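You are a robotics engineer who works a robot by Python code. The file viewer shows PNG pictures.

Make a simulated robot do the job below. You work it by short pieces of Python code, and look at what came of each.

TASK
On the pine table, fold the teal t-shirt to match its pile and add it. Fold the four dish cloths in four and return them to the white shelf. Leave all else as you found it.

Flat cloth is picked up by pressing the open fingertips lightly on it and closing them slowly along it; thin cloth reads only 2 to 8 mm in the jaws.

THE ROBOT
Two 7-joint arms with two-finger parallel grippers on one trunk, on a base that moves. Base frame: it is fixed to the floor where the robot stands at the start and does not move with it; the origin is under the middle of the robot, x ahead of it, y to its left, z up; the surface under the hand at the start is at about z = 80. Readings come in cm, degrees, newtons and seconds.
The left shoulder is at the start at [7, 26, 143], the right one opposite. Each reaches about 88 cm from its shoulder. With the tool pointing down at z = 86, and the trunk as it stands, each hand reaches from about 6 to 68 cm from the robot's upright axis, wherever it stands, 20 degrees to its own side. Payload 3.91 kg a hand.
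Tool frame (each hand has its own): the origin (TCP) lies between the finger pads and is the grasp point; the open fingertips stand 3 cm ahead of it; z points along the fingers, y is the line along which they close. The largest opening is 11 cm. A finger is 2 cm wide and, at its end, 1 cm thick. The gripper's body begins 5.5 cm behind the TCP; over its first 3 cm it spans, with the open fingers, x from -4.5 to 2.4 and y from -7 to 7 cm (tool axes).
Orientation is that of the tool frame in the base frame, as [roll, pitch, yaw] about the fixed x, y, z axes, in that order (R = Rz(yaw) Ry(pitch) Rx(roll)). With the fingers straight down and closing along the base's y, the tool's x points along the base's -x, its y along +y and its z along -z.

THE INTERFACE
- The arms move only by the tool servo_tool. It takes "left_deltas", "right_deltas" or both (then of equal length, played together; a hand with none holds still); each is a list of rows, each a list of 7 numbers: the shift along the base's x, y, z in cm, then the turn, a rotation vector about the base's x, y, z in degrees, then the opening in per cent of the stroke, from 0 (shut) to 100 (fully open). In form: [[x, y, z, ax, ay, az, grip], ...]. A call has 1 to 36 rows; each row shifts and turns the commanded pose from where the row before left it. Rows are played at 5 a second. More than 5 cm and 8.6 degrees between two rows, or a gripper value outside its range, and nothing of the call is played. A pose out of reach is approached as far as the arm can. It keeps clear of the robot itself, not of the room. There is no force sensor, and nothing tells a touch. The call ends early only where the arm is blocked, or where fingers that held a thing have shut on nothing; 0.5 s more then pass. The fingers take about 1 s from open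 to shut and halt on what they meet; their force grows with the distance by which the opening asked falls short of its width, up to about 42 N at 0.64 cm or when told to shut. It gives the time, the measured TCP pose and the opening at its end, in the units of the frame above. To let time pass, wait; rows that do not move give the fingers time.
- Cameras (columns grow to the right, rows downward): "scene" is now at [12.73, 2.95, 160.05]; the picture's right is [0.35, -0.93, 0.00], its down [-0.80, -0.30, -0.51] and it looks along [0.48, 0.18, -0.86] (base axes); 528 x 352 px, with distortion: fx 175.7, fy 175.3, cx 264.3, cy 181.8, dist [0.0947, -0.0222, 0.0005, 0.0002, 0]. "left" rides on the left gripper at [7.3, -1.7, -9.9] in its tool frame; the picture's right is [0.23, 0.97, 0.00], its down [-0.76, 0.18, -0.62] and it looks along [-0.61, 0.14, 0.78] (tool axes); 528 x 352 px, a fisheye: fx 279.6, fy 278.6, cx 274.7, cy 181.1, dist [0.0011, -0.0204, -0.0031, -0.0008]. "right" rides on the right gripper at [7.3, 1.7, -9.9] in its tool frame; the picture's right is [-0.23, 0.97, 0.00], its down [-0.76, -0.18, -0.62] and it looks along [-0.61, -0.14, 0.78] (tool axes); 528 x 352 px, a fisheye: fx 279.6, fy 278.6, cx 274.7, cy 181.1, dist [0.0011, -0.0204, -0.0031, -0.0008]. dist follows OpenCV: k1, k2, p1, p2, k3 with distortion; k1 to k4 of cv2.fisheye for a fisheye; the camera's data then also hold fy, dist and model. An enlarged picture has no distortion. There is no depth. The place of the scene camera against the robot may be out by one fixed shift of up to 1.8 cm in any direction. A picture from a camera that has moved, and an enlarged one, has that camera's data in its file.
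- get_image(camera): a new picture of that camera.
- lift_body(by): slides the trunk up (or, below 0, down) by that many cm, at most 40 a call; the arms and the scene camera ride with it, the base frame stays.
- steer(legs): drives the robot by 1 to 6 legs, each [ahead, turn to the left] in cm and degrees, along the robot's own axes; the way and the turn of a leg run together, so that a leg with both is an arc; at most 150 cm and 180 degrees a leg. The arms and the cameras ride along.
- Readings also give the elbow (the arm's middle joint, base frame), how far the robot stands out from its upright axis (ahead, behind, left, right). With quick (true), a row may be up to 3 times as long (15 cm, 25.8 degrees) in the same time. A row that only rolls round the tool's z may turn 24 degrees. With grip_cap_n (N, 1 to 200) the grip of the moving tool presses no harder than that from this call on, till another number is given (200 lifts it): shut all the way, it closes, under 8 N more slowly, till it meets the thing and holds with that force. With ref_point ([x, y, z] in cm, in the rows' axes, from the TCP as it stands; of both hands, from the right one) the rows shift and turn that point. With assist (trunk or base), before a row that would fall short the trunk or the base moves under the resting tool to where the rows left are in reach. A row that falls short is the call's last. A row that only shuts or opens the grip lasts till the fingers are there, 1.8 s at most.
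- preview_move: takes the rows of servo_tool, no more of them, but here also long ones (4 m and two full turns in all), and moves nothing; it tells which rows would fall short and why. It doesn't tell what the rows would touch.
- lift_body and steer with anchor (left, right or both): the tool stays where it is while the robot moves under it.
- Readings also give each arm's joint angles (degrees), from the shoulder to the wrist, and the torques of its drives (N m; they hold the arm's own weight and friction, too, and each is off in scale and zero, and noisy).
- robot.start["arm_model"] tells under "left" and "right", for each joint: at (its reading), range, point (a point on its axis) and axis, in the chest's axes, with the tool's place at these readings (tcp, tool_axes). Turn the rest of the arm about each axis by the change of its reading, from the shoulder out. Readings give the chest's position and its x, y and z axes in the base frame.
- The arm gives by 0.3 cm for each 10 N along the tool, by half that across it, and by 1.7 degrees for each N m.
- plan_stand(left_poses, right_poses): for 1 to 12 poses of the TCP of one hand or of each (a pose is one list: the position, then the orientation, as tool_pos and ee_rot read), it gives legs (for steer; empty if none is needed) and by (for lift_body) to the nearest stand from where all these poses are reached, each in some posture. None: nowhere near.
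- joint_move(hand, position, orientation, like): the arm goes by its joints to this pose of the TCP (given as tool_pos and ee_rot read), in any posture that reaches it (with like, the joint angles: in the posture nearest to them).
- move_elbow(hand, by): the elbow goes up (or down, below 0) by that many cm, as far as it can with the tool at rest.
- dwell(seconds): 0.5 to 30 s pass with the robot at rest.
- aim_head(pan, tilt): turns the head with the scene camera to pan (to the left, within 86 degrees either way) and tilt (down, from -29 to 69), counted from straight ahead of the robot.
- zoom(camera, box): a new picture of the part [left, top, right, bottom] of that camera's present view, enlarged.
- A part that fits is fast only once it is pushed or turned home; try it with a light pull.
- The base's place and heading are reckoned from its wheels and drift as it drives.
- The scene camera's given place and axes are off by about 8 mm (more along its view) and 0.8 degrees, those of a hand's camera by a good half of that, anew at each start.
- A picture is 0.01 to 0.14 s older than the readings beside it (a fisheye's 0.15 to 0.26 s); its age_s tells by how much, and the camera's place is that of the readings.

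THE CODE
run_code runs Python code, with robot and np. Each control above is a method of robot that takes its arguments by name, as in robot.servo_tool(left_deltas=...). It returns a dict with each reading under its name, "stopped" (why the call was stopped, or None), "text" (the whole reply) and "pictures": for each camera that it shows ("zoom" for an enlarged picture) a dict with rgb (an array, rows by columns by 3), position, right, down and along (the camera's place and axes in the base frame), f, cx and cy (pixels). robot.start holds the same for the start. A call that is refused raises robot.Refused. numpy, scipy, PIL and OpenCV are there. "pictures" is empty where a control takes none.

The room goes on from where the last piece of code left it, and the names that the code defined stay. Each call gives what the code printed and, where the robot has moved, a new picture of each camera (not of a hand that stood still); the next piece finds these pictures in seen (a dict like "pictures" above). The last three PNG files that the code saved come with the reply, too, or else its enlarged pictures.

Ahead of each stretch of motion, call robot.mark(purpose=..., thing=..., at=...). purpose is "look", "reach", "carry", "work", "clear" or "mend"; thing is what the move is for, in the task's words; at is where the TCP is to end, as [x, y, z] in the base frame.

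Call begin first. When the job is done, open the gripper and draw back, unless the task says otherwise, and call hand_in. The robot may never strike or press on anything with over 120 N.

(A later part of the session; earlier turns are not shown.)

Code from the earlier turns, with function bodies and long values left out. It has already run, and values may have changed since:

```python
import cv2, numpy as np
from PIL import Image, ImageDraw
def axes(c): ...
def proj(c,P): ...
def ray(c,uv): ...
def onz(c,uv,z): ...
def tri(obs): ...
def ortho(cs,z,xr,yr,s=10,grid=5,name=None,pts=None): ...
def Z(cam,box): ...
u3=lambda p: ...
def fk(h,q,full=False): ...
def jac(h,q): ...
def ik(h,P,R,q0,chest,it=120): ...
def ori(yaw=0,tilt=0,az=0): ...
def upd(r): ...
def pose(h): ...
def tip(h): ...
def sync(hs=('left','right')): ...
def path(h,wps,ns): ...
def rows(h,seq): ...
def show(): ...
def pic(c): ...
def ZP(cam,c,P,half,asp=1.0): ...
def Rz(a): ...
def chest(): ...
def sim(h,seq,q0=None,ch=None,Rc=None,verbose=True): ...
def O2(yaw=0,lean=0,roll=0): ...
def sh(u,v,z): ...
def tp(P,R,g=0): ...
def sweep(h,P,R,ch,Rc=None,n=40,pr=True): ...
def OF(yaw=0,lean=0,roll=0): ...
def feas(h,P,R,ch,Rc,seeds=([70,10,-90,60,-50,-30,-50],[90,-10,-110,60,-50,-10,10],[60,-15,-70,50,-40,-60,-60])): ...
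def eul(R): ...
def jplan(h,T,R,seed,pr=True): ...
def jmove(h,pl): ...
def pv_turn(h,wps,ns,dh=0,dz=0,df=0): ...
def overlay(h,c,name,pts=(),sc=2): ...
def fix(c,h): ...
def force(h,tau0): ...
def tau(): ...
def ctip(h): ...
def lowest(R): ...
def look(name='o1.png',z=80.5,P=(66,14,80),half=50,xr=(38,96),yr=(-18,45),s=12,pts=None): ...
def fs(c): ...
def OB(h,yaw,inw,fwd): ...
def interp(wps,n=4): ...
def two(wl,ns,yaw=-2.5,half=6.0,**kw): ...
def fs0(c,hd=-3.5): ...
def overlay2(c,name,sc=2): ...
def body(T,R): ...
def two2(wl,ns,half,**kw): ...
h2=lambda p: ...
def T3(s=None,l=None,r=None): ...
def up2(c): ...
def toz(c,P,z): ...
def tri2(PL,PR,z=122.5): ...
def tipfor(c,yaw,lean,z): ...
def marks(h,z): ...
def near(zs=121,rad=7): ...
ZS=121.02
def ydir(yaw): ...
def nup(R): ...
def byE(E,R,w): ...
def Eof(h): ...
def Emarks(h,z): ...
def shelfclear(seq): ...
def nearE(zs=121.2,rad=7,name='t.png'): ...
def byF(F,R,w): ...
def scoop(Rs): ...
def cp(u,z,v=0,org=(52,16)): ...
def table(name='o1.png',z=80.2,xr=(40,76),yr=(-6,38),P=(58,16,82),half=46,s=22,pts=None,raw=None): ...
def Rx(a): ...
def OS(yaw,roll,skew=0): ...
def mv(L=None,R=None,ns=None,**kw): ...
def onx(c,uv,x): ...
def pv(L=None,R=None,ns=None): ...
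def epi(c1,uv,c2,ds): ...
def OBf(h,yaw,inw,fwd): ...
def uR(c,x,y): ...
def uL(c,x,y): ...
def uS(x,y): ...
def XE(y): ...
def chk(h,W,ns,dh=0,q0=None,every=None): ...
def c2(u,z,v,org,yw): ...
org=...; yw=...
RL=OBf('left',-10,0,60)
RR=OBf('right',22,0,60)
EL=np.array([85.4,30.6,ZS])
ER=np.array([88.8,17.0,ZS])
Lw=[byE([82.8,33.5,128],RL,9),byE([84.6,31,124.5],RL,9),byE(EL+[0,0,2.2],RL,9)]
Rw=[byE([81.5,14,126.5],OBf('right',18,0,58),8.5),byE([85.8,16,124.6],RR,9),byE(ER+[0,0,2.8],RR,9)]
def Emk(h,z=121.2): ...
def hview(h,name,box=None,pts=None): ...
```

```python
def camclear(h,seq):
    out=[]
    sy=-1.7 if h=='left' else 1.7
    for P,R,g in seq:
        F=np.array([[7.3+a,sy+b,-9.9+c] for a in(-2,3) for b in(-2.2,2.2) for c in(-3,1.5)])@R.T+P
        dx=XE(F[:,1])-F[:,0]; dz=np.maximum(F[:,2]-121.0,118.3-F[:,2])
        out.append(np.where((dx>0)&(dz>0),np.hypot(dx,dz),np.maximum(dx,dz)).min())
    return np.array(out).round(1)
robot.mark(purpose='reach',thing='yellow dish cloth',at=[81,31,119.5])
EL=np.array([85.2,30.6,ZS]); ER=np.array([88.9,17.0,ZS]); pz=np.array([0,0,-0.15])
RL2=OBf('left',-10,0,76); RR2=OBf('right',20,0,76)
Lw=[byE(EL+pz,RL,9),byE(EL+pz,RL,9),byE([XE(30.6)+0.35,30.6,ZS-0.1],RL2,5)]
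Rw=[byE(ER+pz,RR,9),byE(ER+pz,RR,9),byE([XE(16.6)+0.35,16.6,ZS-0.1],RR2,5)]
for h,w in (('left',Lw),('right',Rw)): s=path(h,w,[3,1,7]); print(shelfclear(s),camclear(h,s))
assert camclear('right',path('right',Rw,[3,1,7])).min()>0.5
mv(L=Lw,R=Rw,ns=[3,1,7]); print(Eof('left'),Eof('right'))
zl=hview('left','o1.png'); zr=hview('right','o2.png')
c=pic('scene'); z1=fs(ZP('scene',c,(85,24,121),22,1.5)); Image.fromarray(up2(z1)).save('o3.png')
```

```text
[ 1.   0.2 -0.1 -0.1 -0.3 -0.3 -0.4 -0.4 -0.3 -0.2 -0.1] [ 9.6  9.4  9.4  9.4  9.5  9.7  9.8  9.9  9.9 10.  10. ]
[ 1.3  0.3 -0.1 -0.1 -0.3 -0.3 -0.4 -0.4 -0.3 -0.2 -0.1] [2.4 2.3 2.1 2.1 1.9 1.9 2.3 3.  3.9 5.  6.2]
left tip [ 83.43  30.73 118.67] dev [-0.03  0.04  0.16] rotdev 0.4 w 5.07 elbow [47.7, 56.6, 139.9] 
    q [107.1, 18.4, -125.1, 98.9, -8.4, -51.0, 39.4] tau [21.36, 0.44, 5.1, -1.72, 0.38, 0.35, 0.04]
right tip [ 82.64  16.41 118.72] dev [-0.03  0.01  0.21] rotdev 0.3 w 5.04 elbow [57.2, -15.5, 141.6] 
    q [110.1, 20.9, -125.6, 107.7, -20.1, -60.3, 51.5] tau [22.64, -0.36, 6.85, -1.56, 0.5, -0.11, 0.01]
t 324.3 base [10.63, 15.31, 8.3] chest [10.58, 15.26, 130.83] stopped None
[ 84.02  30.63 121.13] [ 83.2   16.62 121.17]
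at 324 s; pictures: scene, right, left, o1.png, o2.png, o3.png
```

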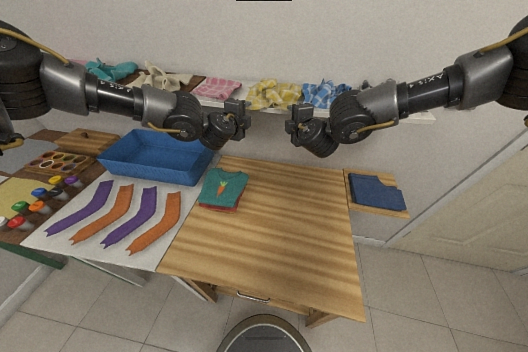

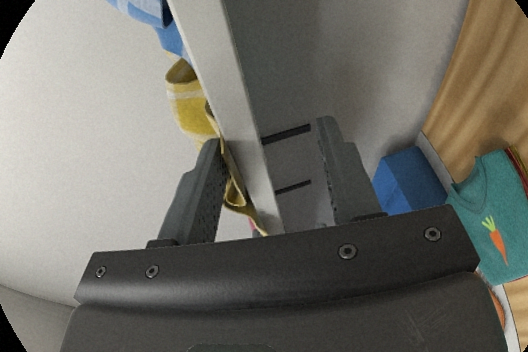

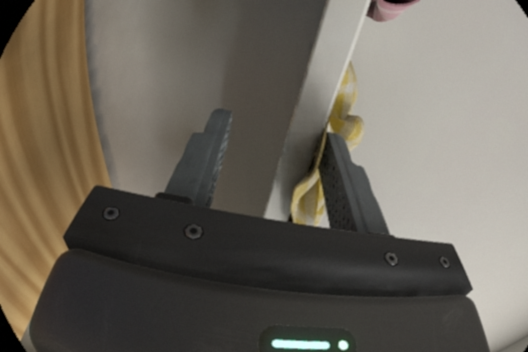

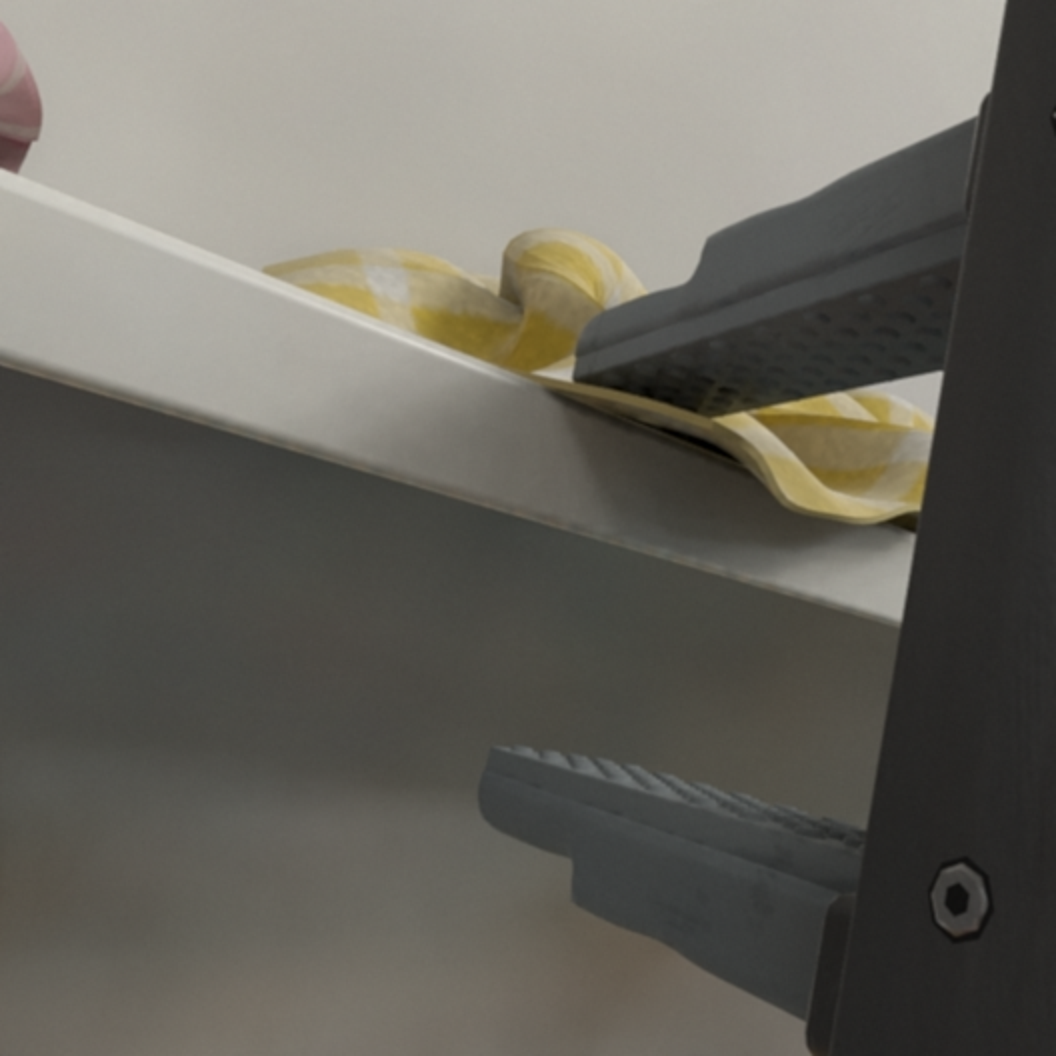

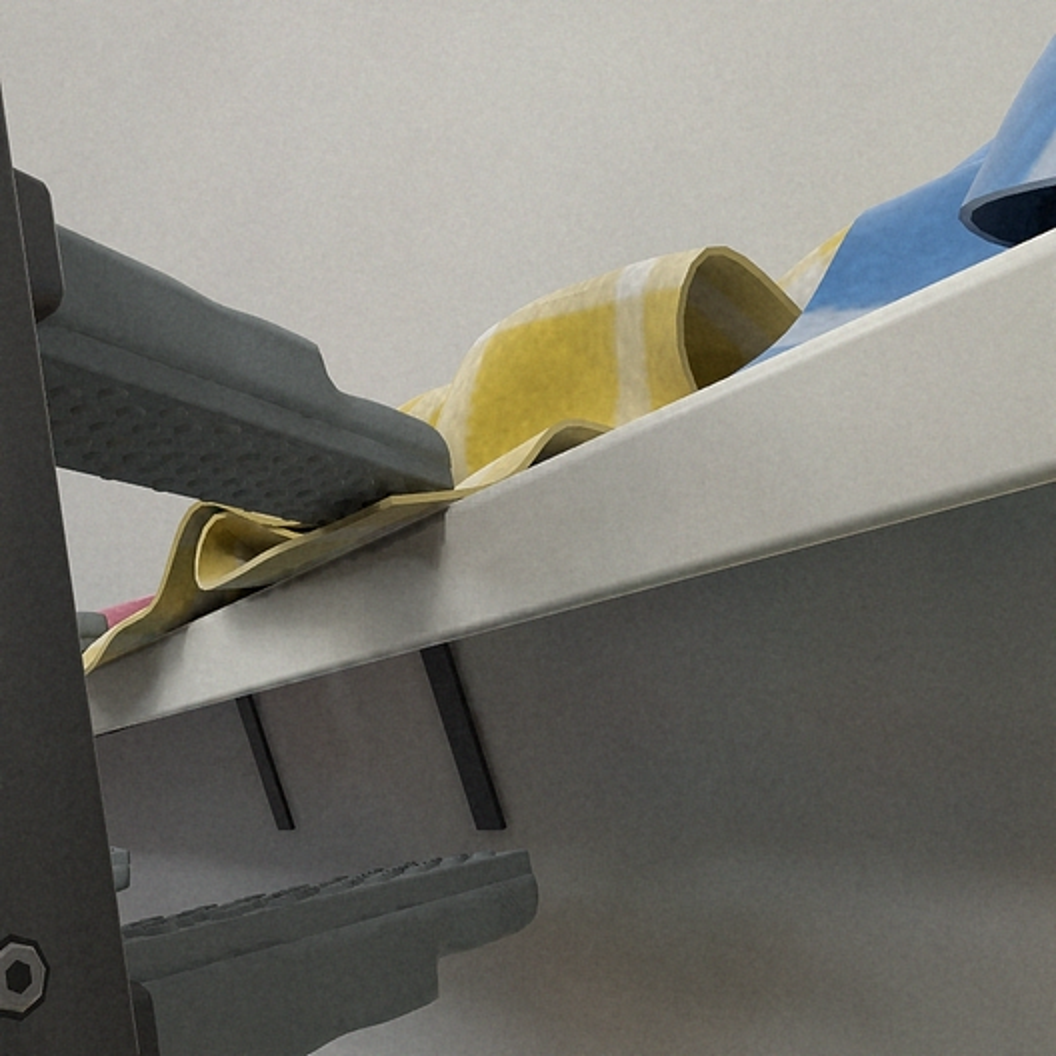

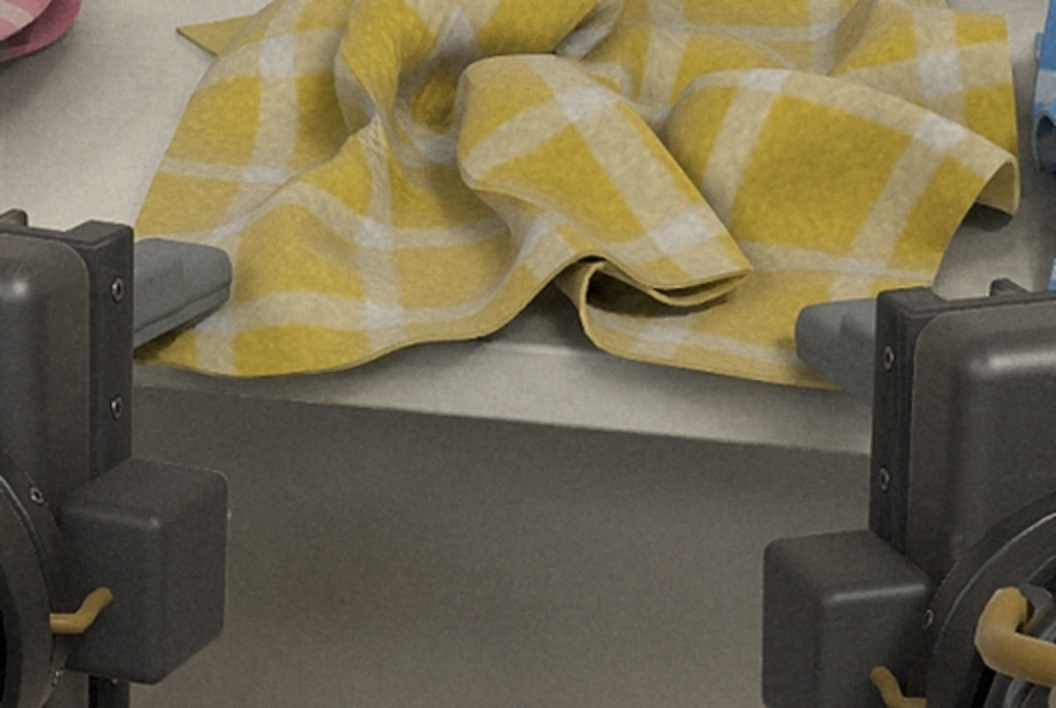

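```python
robot.mark(purpose='reach',thing='yellow dish cloth',at=[80.7,31,122])
Lw=[byE([XE(30.6)-0.1,30.6,ZS+0.08],RL2,2.6),byE([XE(30.6)-0.2,30.6,ZS+0.3],RL2,0),(None,None,0)]
Rw=[byE([XE(16.5)-0.35,16.5,ZS+0.08],RR2,2.6),byE([XE(16.5)-0.5,16.45,ZS+0.3],RR2,0),(None,None,0)]
mv(L=Lw,R=Rw,ns=[3,3,2])
zl=hview('left','o1.png'); zr=hview('right','o2.png')
```

```text
left tip [ 83.49  30.53 121.27] dev [-0.01 -0.08 -0.04] rotdev 0.3 w 0.19 elbow [47.2, 56.8, 141.3] 
    q [109.1, 19.0, -121.2, 99.2, -15.5, -49.2, 42.6] tau [23.41, 0.12, 6.73, -3.11, 0.79, -0.63, 0.11]
right tip [ 82.34  16.44 121.33] dev [-0.04 -0.    0.01] rotdev 0.2 w 0.19 elbow [56.7, -15.9, 142.9] 
    q [112.0, 21.6, -121.3, 108.6, -28.6, -58.6, 56.5] tau [26.25, 0.23, 8.81, -3.36, 0.74, -0.87, 0.0]
t 326.7 base [10.64, 15.31, 8.3] chest [10.62, 15.25, 130.84] stopped None
at 327 s; pictures: scene, right, left, o1.png, o2.png
```

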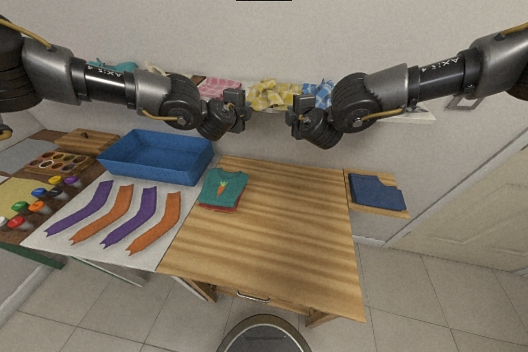

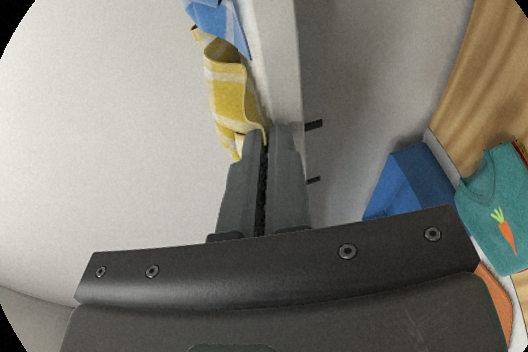

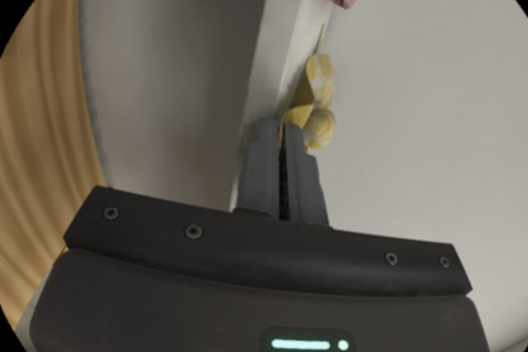

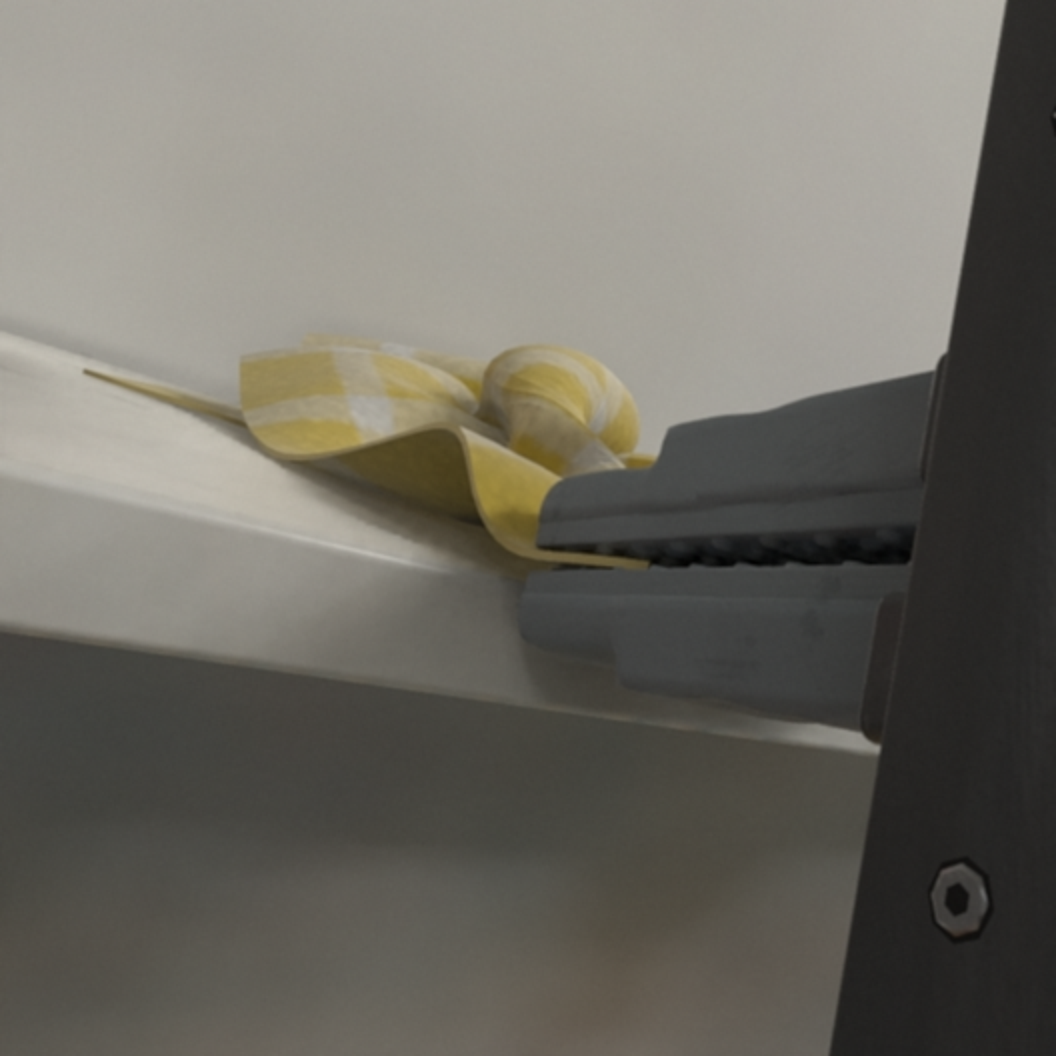

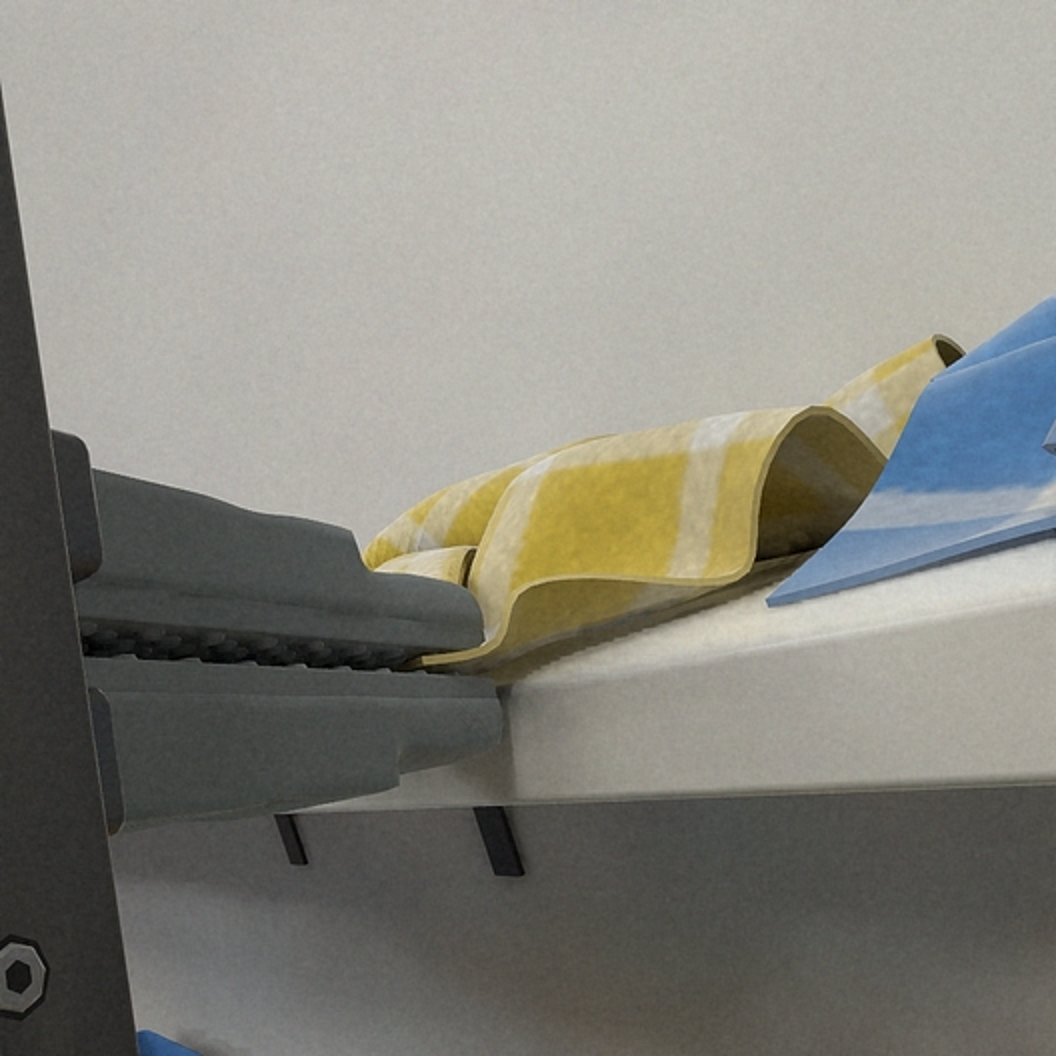

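```python
def two3(wl,ns,dry=False,**kw):
    """wl: (centre, yaw, inw, fwd, opening, half)"""
    o=lambda y,hf:Rz(y)@np.array([0,hf,0])
    L=[(np.array(c,float)+o(y,hf),OBf('left',y,i,f),g) for c,y,i,f,g,hf in wl]; R=[(np.array(c,float)-o(y,hf),OBf('right',y,i,f),g) for c,y,i,f,g,hf in wl]
    if dry: return pv(L=L,R=R,ns=ns)
    return mv(L=L,R=R,ns=ns,**kw)
robot.mark(purpose='carry',thing='yellow dish cloth',at=[55,14,114])
W=[((78,23.7,125),0,12,66,0,7.2),((69,23.5,126),0,14,54,0,8.2),((61,15,120),0,18,32,0,11),((55,1.5,111),-3,18,8,0,12)]
print(two3(W,[3,4,6,7],dry=True))
two3(W,[3,4,6,7])
c=pic('scene'); z1=fs(ZP('scene',c,(55,1,99),55,1.5)); Image.fromarray(up2(z1)).save('o1.png')
```

```text
rows 20 max step 2.8 cm 4.6 deg every row is in reach
left tip [ 55.65  13.41 110.89] dev [ 0.02 -0.07 -0.11] rotdev 0.1 w 0.19 elbow [48.4, 44.9, 146.2] 
    q [115.3, 1.4, -106.7, 108.0, -49.6, 9.1, 98.5] tau [19.58, 3.04, 5.61, -2.73, 0.41, -0.09, 0.1]
right tip [ 54.45 -10.47 110.98] dev [ 0.07  0.01 -0.03] rotdev 0.2 w 0.19 elbow [40.2, -41.1, 140.0] 
    q [128.0, 67.8, -117.9, 139.5, -65.2, 9.3, 82.9] tau [13.56, -8.44, 6.92, -1.99, 0.56, -0.2, 0.01]
t 331.3 base [10.64, 15.31, 8.3] chest [10.62, 15.31, 130.79] stopped None
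at 332 s; pictures: scene, right, left, o1.png
```

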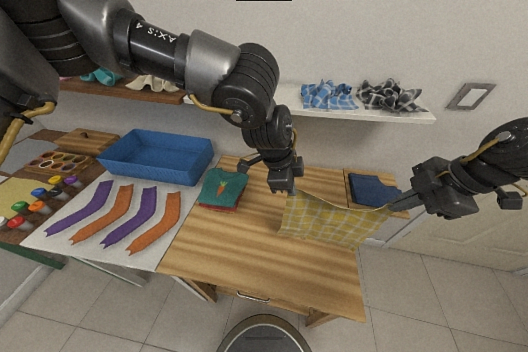

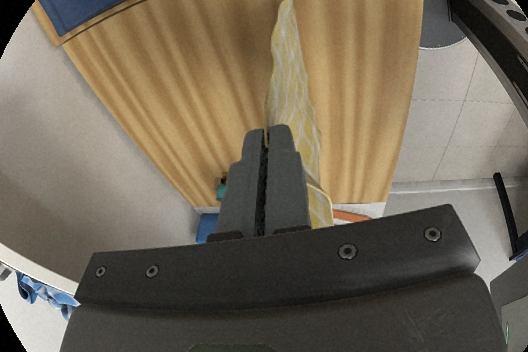

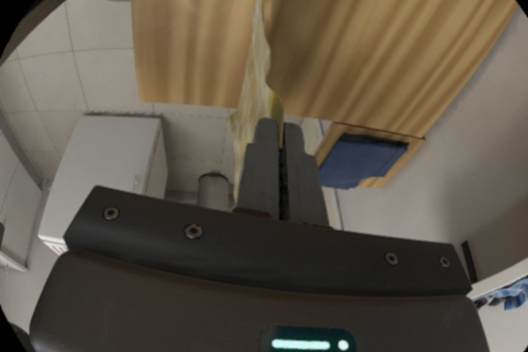

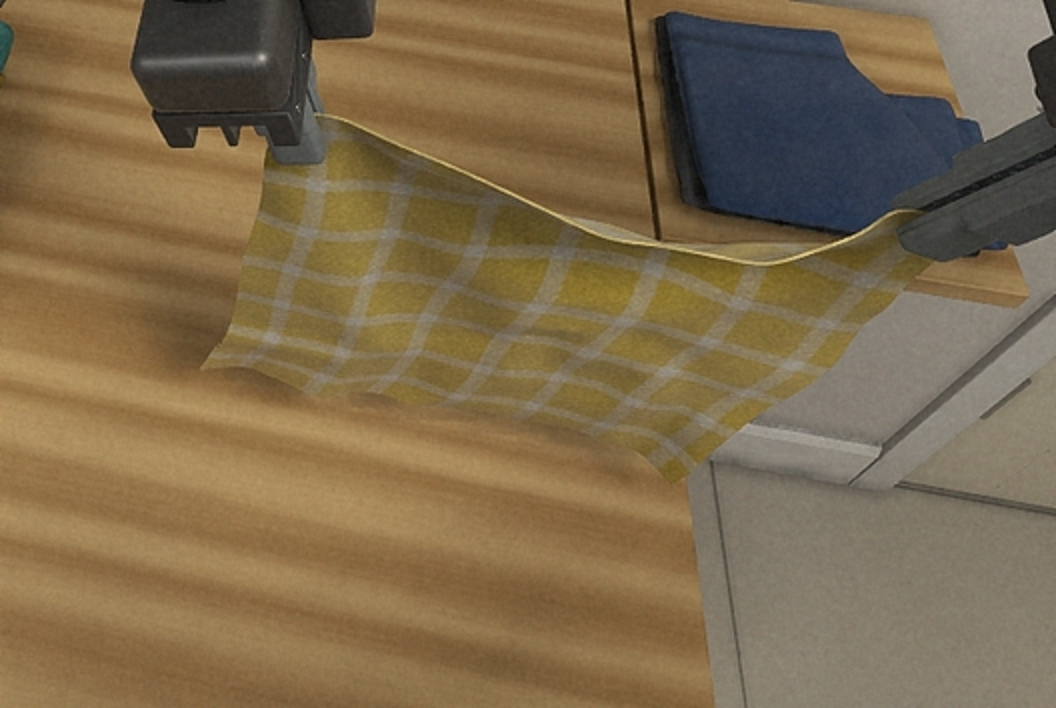

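```python
cl=fix(seen['left'],'left'); cr=fix(seen['right'],'right')
print('LR',tri([(z1,uS(678,483)),(cl,(230,117))]))
for uv in [(202,370),(678,483),(450,408),(560,412),(270,140),(935,262)]:
    d=ray(z1,uS(*uv))[0]; n=Rz(-3)@np.array([1,0,0.]); t=(np.array([55,1.5,0])-z1['position'])@n/(d@n); print(uv,(z1['position']+t*d).round(1))
# top edge length
top=[(322,116),(365,127),(460,172),(560,217),(610,240),(700,252),(765,263),(830,245),(890,213),(920,212)]
P=[]
for uv in top:
    d=ray(z1,uS(*uv))[0]; t=(np.array([55,1.5,0])-z1['position'])@n/(d@n); P.append(z1['position']+t*d)
print(np.array(P).round(1))
ortho([fs(c),z1],80.2,(40,76),(-22,24),s=18,grid=2,name='o2.png')
```

```text
LR (array([53.73, -8.5 , 88.07]), [0.63, 0.63])
(202, 370) [55.8 16.6 90.8]
(678, 483) [54.4 -9.1 87.8]
(450, 408) [55.1  3.5 91.5]
(560, 412) [54.8 -1.6 93.1]
(270, 140) [ 55.7  14.9 111.1]
(935, 262) [ 54.3 -11.1 109.8]
[[ 55.6  13.  113.1]
 [ 55.5  11.3 112.8]
 [ 55.3   7.2 110.9]
 [ 55.1   2.8 109. ]
 [ 54.9   0.5 108. ]
 [ 54.8  -3.  108.1]
 [ 54.6  -5.5 108.1]
 [ 54.5  -7.2 109.9]
 [ 54.5  -8.3 112.3]
 [ 54.4  -9.2 112.7]]
at 332 s; pictures: o2.png
```

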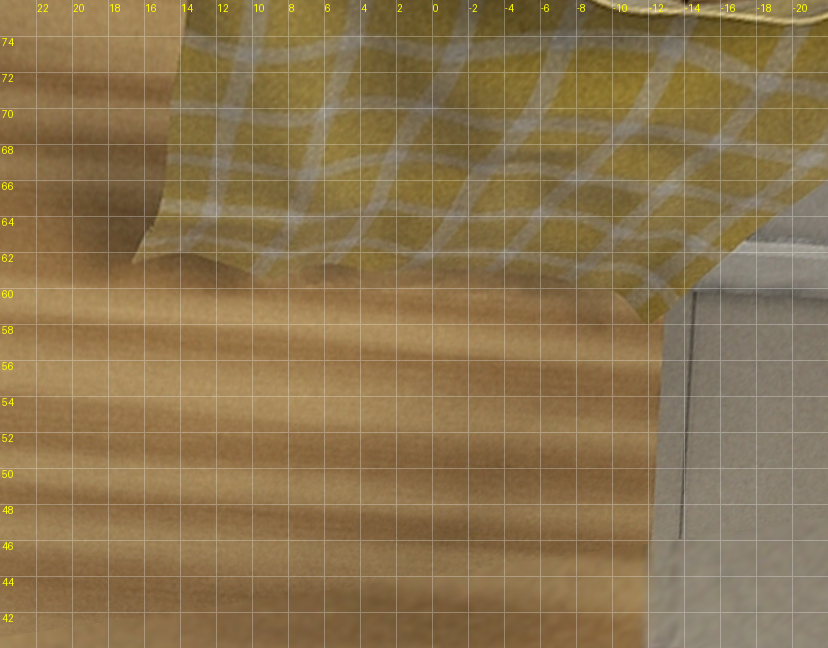

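```python
zl=fix(Z('left',[170,0,350,180]),'left'); zr=fix(Z('right',[190,0,430,240]),'right')
def draw(z,name,lines):
    I=Image.fromarray(up2(z)); D=ImageDraw.Draw(I)
    for P,col in lines: D.line([tuple(a) for a in (proj(z,np.array(P))+0.25)*2],fill=col)
    I.save(name)
def sray(z,uv,zs): return [onz(z,uv,k)[0] for k in zs]
L=[(sray(z1,uS(202,370),np.arange(82,93,1.)),'red'),(sray(z1,uS(678,483),np.arange(82,93,1.)),'blue'),([[55.7,14,k] for k in range(80,111)],'lime'),([[54.4,-11,k] for k in range(80,111)],'cyan')]
draw(zl,'o1.png',L); draw(zr,'o2.png',L)
```

```text
at 335 s; pictures: o1.png, o2.png
```

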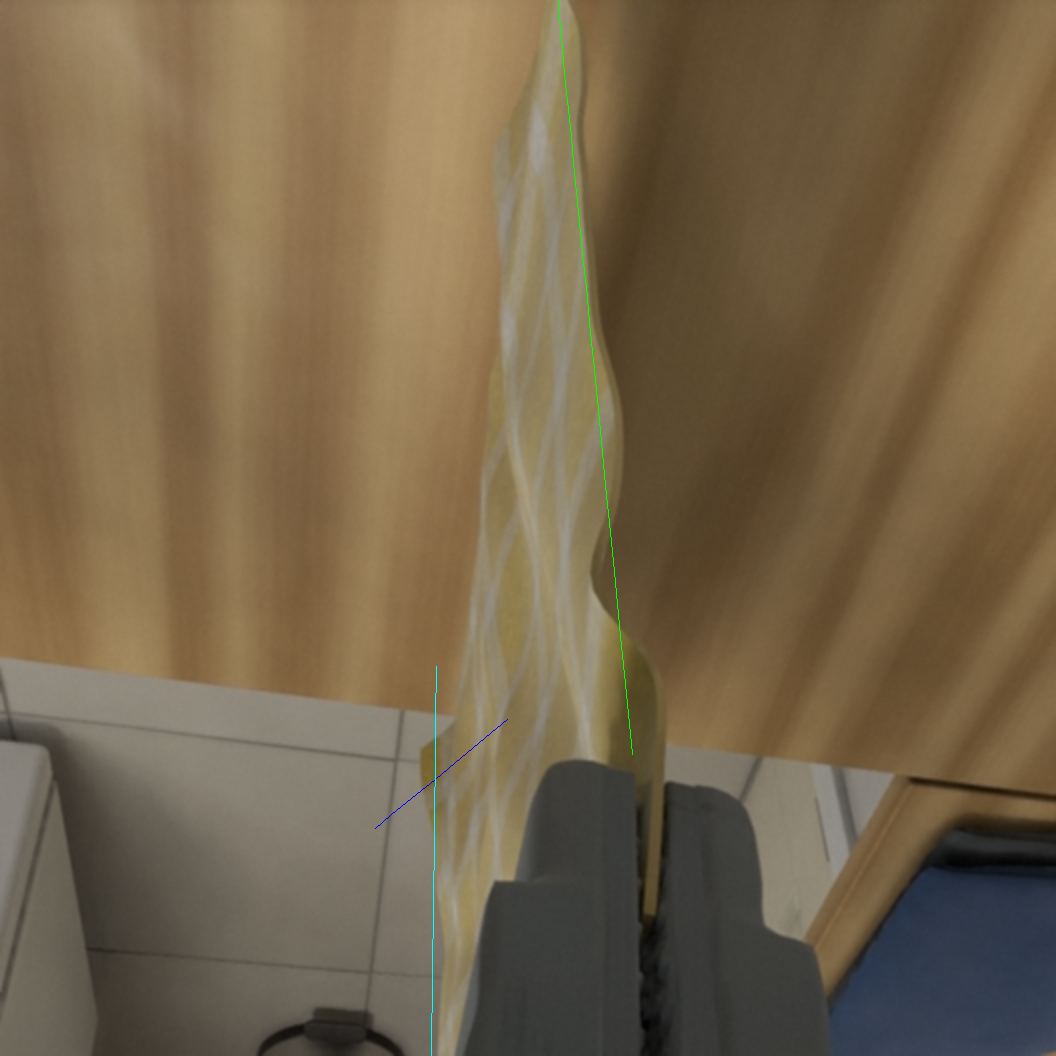

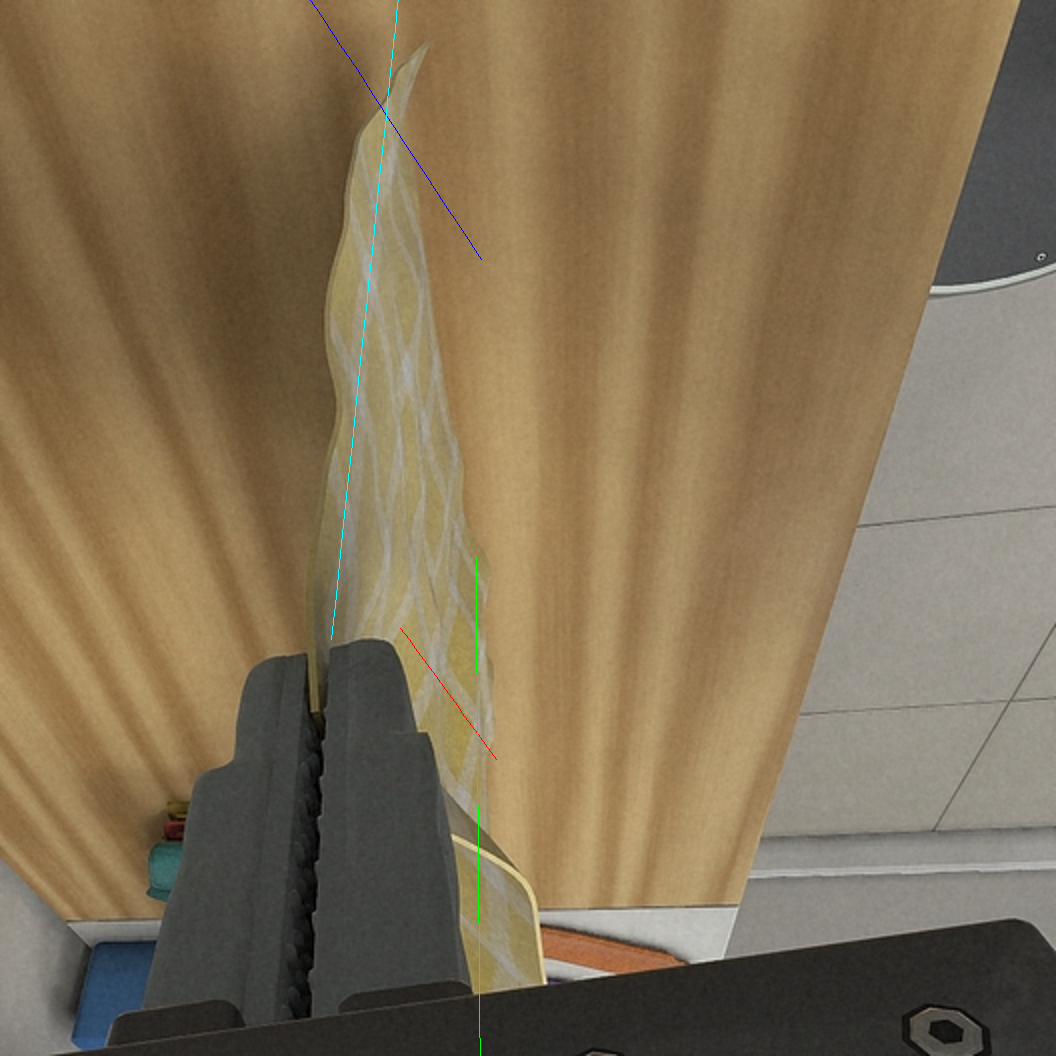

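```python
print(tri([(zl,uS(420,750)),(zr,uS(428,45))]))
for h in ('left','right'): print(h,tip(h), proj(z1,tip(h))*2)
print(z1['position'])
```

```text
(array([ 53.66, -10.44,  85.18]), [0.16, 0.16])
left [ 55.65  13.41 110.89] [304.97 147.64]
right [ 54.45 -10.47 110.98] [932.2  240.88]
[ 25.4   16.82 148.21]
at 335 s; pictures: none, as the robot has not moved
```

```python
robot.mark(purpose='work',thing='yellow dish cloth',at=[66,11,95])
org=(52,-1.7); yw=-3
W=[(c2(-0.5,107,0.3,org,yw),yw,18,2,0,12.5),(c2(1.8,104.8,0,org,yw),yw,18,-2,0,12.6),(c2(6.2,101,0,org,yw),yw,18,-5,0,12.6),(c2(14.5,92.5,0,org,yw),yw,18,-5,0,12.6)]
print(two3(W,[4,2,4,6],dry=True))
two3(W,[4,2,4,6])
zS=table(z=80.2,xr=(42,76),yr=(-22,20),P=(58,-2,83),half=44,s=22,raw='o2.png')
```

```text
rows 16 max step 2.3 cm 2.0 deg every row is in reach
left tip [67.16 10.02 92.48] dev [ 0.03 -0.1  -0.02] rotdev 0.4 w 0.19 elbow [50.6, 32.8, 129.3] 
    q [90.6, -18.6, -127.2, 49.0, -43.5, 35.9, 71.6] tau [25.0, 1.18, 3.79, -3.37, 0.03, 0.25, 0.21]
right tip [ 65.91 -15.    92.47] dev [ 0.09  0.04 -0.03] rotdev 0.1 w 0.19 elbow [49.4, -35.0, 131.8] 
    q [96.5, 54.4, -123.6, 92.8, -50.6, 17.7, 52.0] tau [21.88, -0.24, 7.18, -1.69, 0.21, -0.02, 0.05]
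t 339.3 base [10.64, 15.31, 8.3] chest [10.6, 15.24, 130.8] stopped None
at 339 s; pictures: scene, right, left, o1.png, o2.png
```

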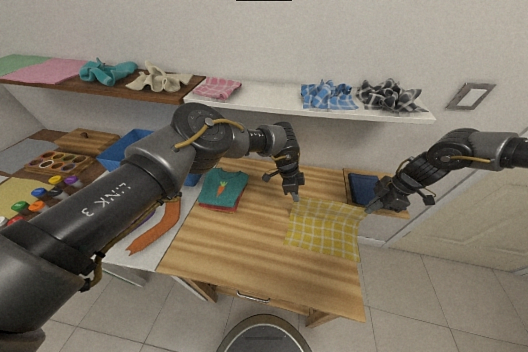

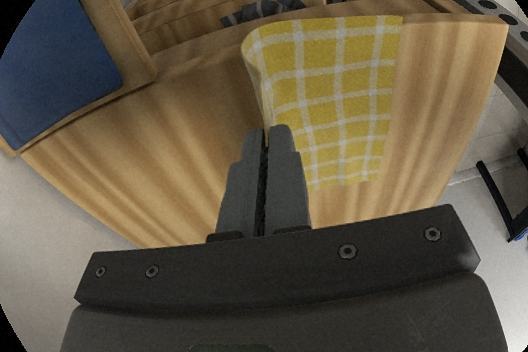

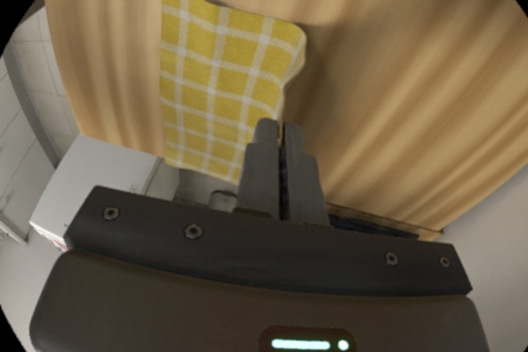

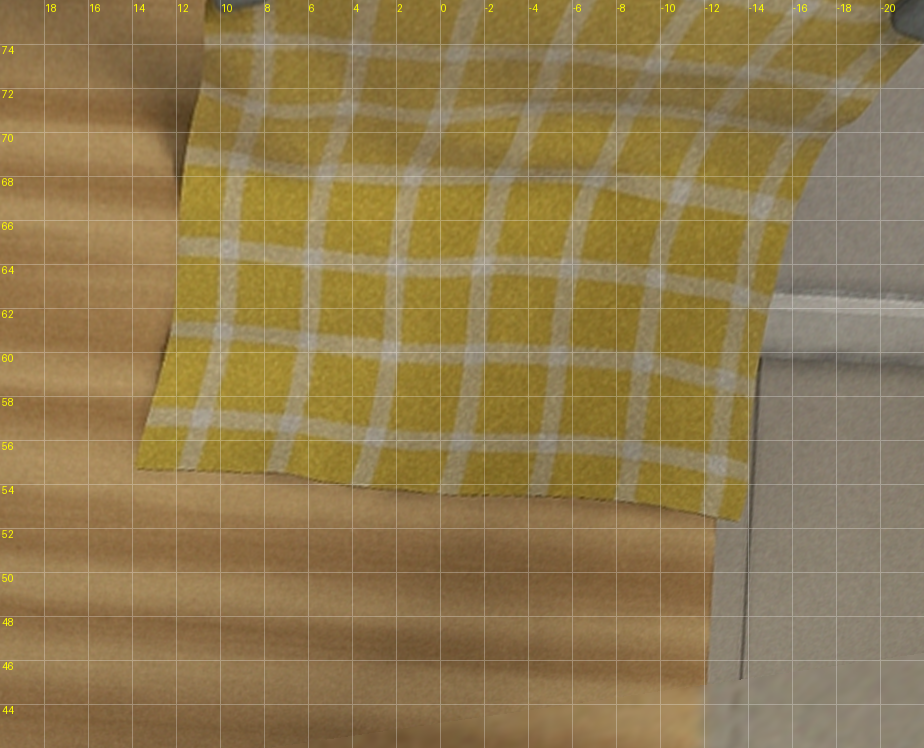

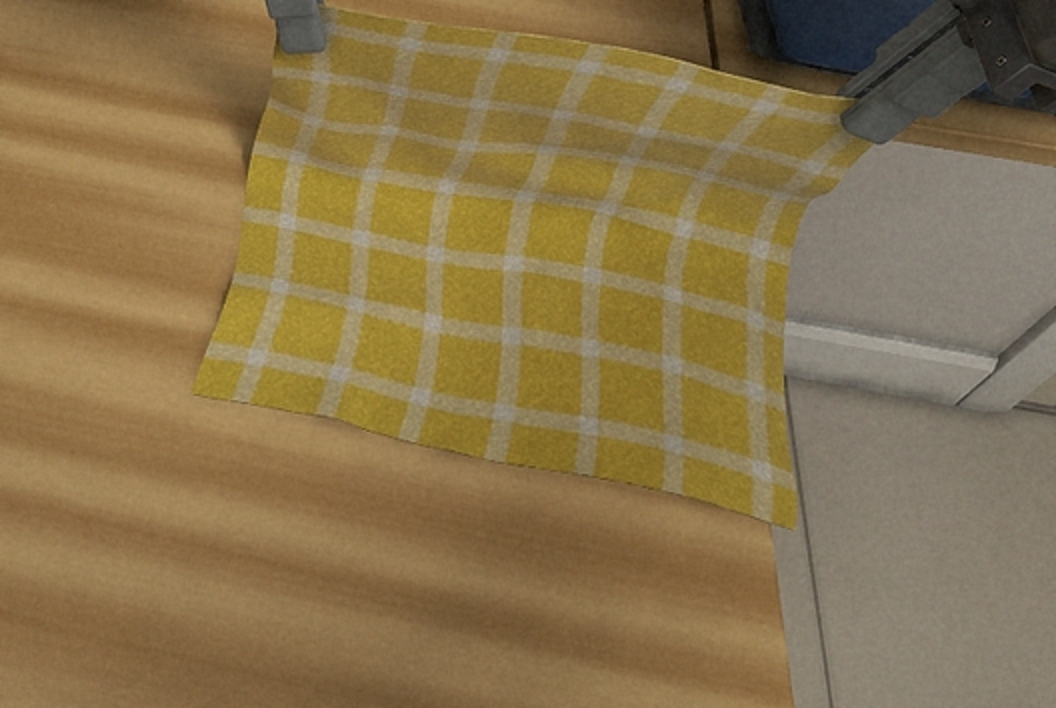

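```python
cl=fix(pic('left'),'left'); cr=fix(pic('right'),'right')
a=ortho([cl],80.2,(48,72),(-20,18),s=26,grid=2,name='o1.png'); b=ortho([cr],80.2,(48,72),(-20,18),s=26,grid=2,name='o2.png')
zl=fix(Z('left',[235,95,325,185]),'left'); zr=fix(Z('right',[220,95,310,185]),'right')
def jaw(h,z):
    p,R=pose(h); T=tip(h); I=Image.fromarray(up2(z)); D=ImageDraw.Draw(I)
    for k in range(0,4):
        for x in (1,):
            u=(proj(z,T-k*R[:,2]+x*R[:,0])+0.25)*2; D.line([(u[0]-30,u[1]),(u[0]+30,u[1])],fill='red'); D.text((u[0]+32,u[1]),str(k),fill='red')
    return np.array(I.resize((528,528)))
Image.fromarray(np.hstack([jaw('left',zl),jaw('right',zr)])).save('o3.png')
```

```text
at 339 s; pictures: o1.png, o2.png, o3.png
```

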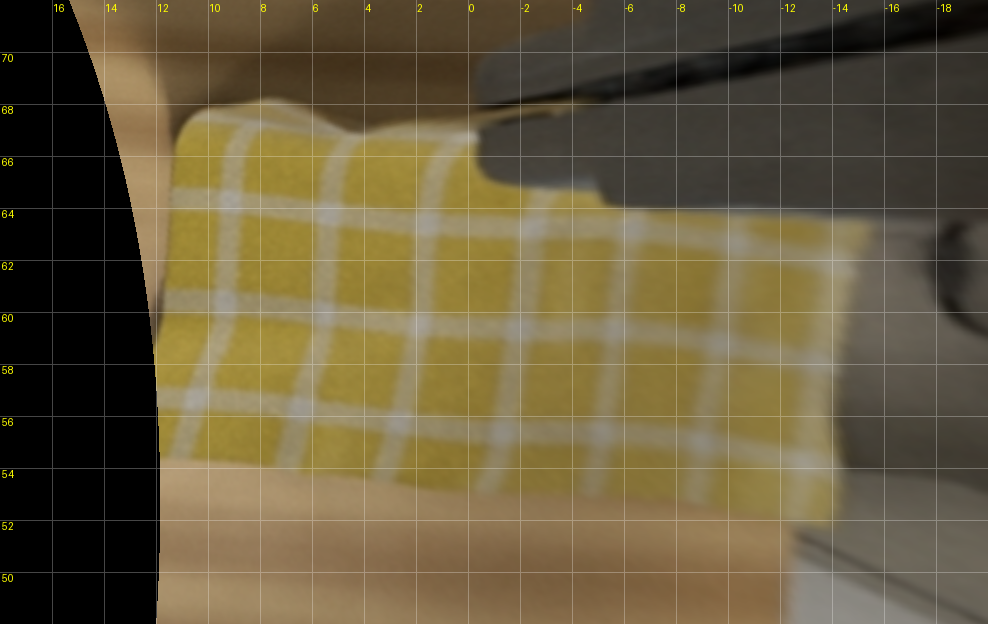

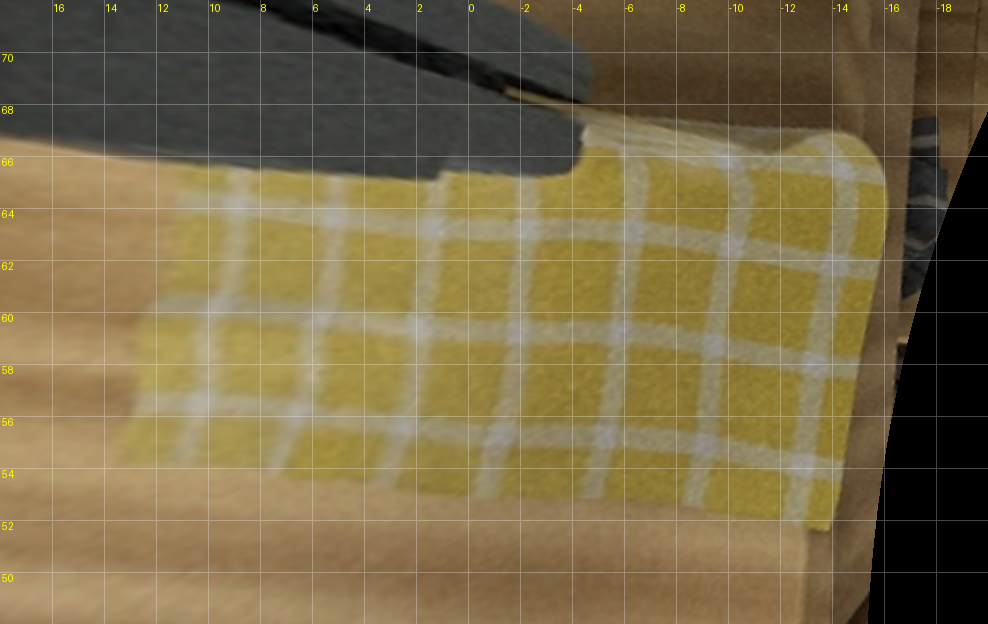

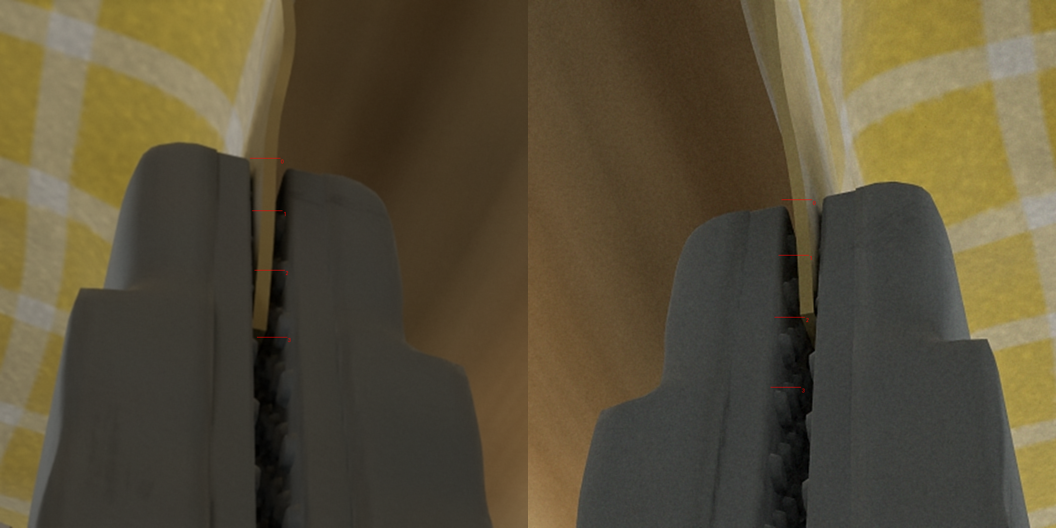

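```python
robot.mark(purpose='work',thing='yellow dish cloth',at=[54.5,12.5,84])
org=(53.0,-0.25); yw=-5.4
W=[(c2(9,90.8,-0.2,org,yw),-5,18,14,0,12.6),(c2(5.4,86.5,0,org,yw),-6.5,17,30,0,12.6),(c2(2.7,81.9,0,org,yw),-7,14,39,0,12.6)]
print(two3(W,[4,4,4],dry=True), lowest(OBf('left',-7,14,39)))
two3(W,[4,4,4])
zS=table(z=80.3,xr=(44,74),yr=(-22,20),P=(58,-2,82),half=40,s=24,raw='o2.png')
```

```text
rows 12 max step 1.7 cm 4.8 deg every row is in reach 1.5530585079851944
left tip [57.29 11.94 81.84] dev [ 0.08 -0.06 -0.05] rotdev 0.3 w 0.19 elbow [49.5, 42.0, 117.9] 
    q [72.6, -4.0, -127.1, 96.6, -24.9, -54.6, 59.5] tau [18.66, -1.16, 5.01, 0.97, 0.44, -0.26, 0.05]
right tip [ 54.29 -12.97  81.84] dev [ 0.15  0.04 -0.05] rotdev 0.4 w 0.19 elbow [39.1, -40.0, 116.9] 
    q [48.4, 63.5, -124.4, 123.5, 39.8, -50.6, -7.0] tau [9.75, 9.24, 3.36, 2.23, 1.13, 0.09, -0.02]
t 342.3 base [10.64, 15.31, 8.3] chest [10.66, 15.23, 130.9] stopped None
at 343 s; pictures: scene, right, left, o1.png, o2.png
```

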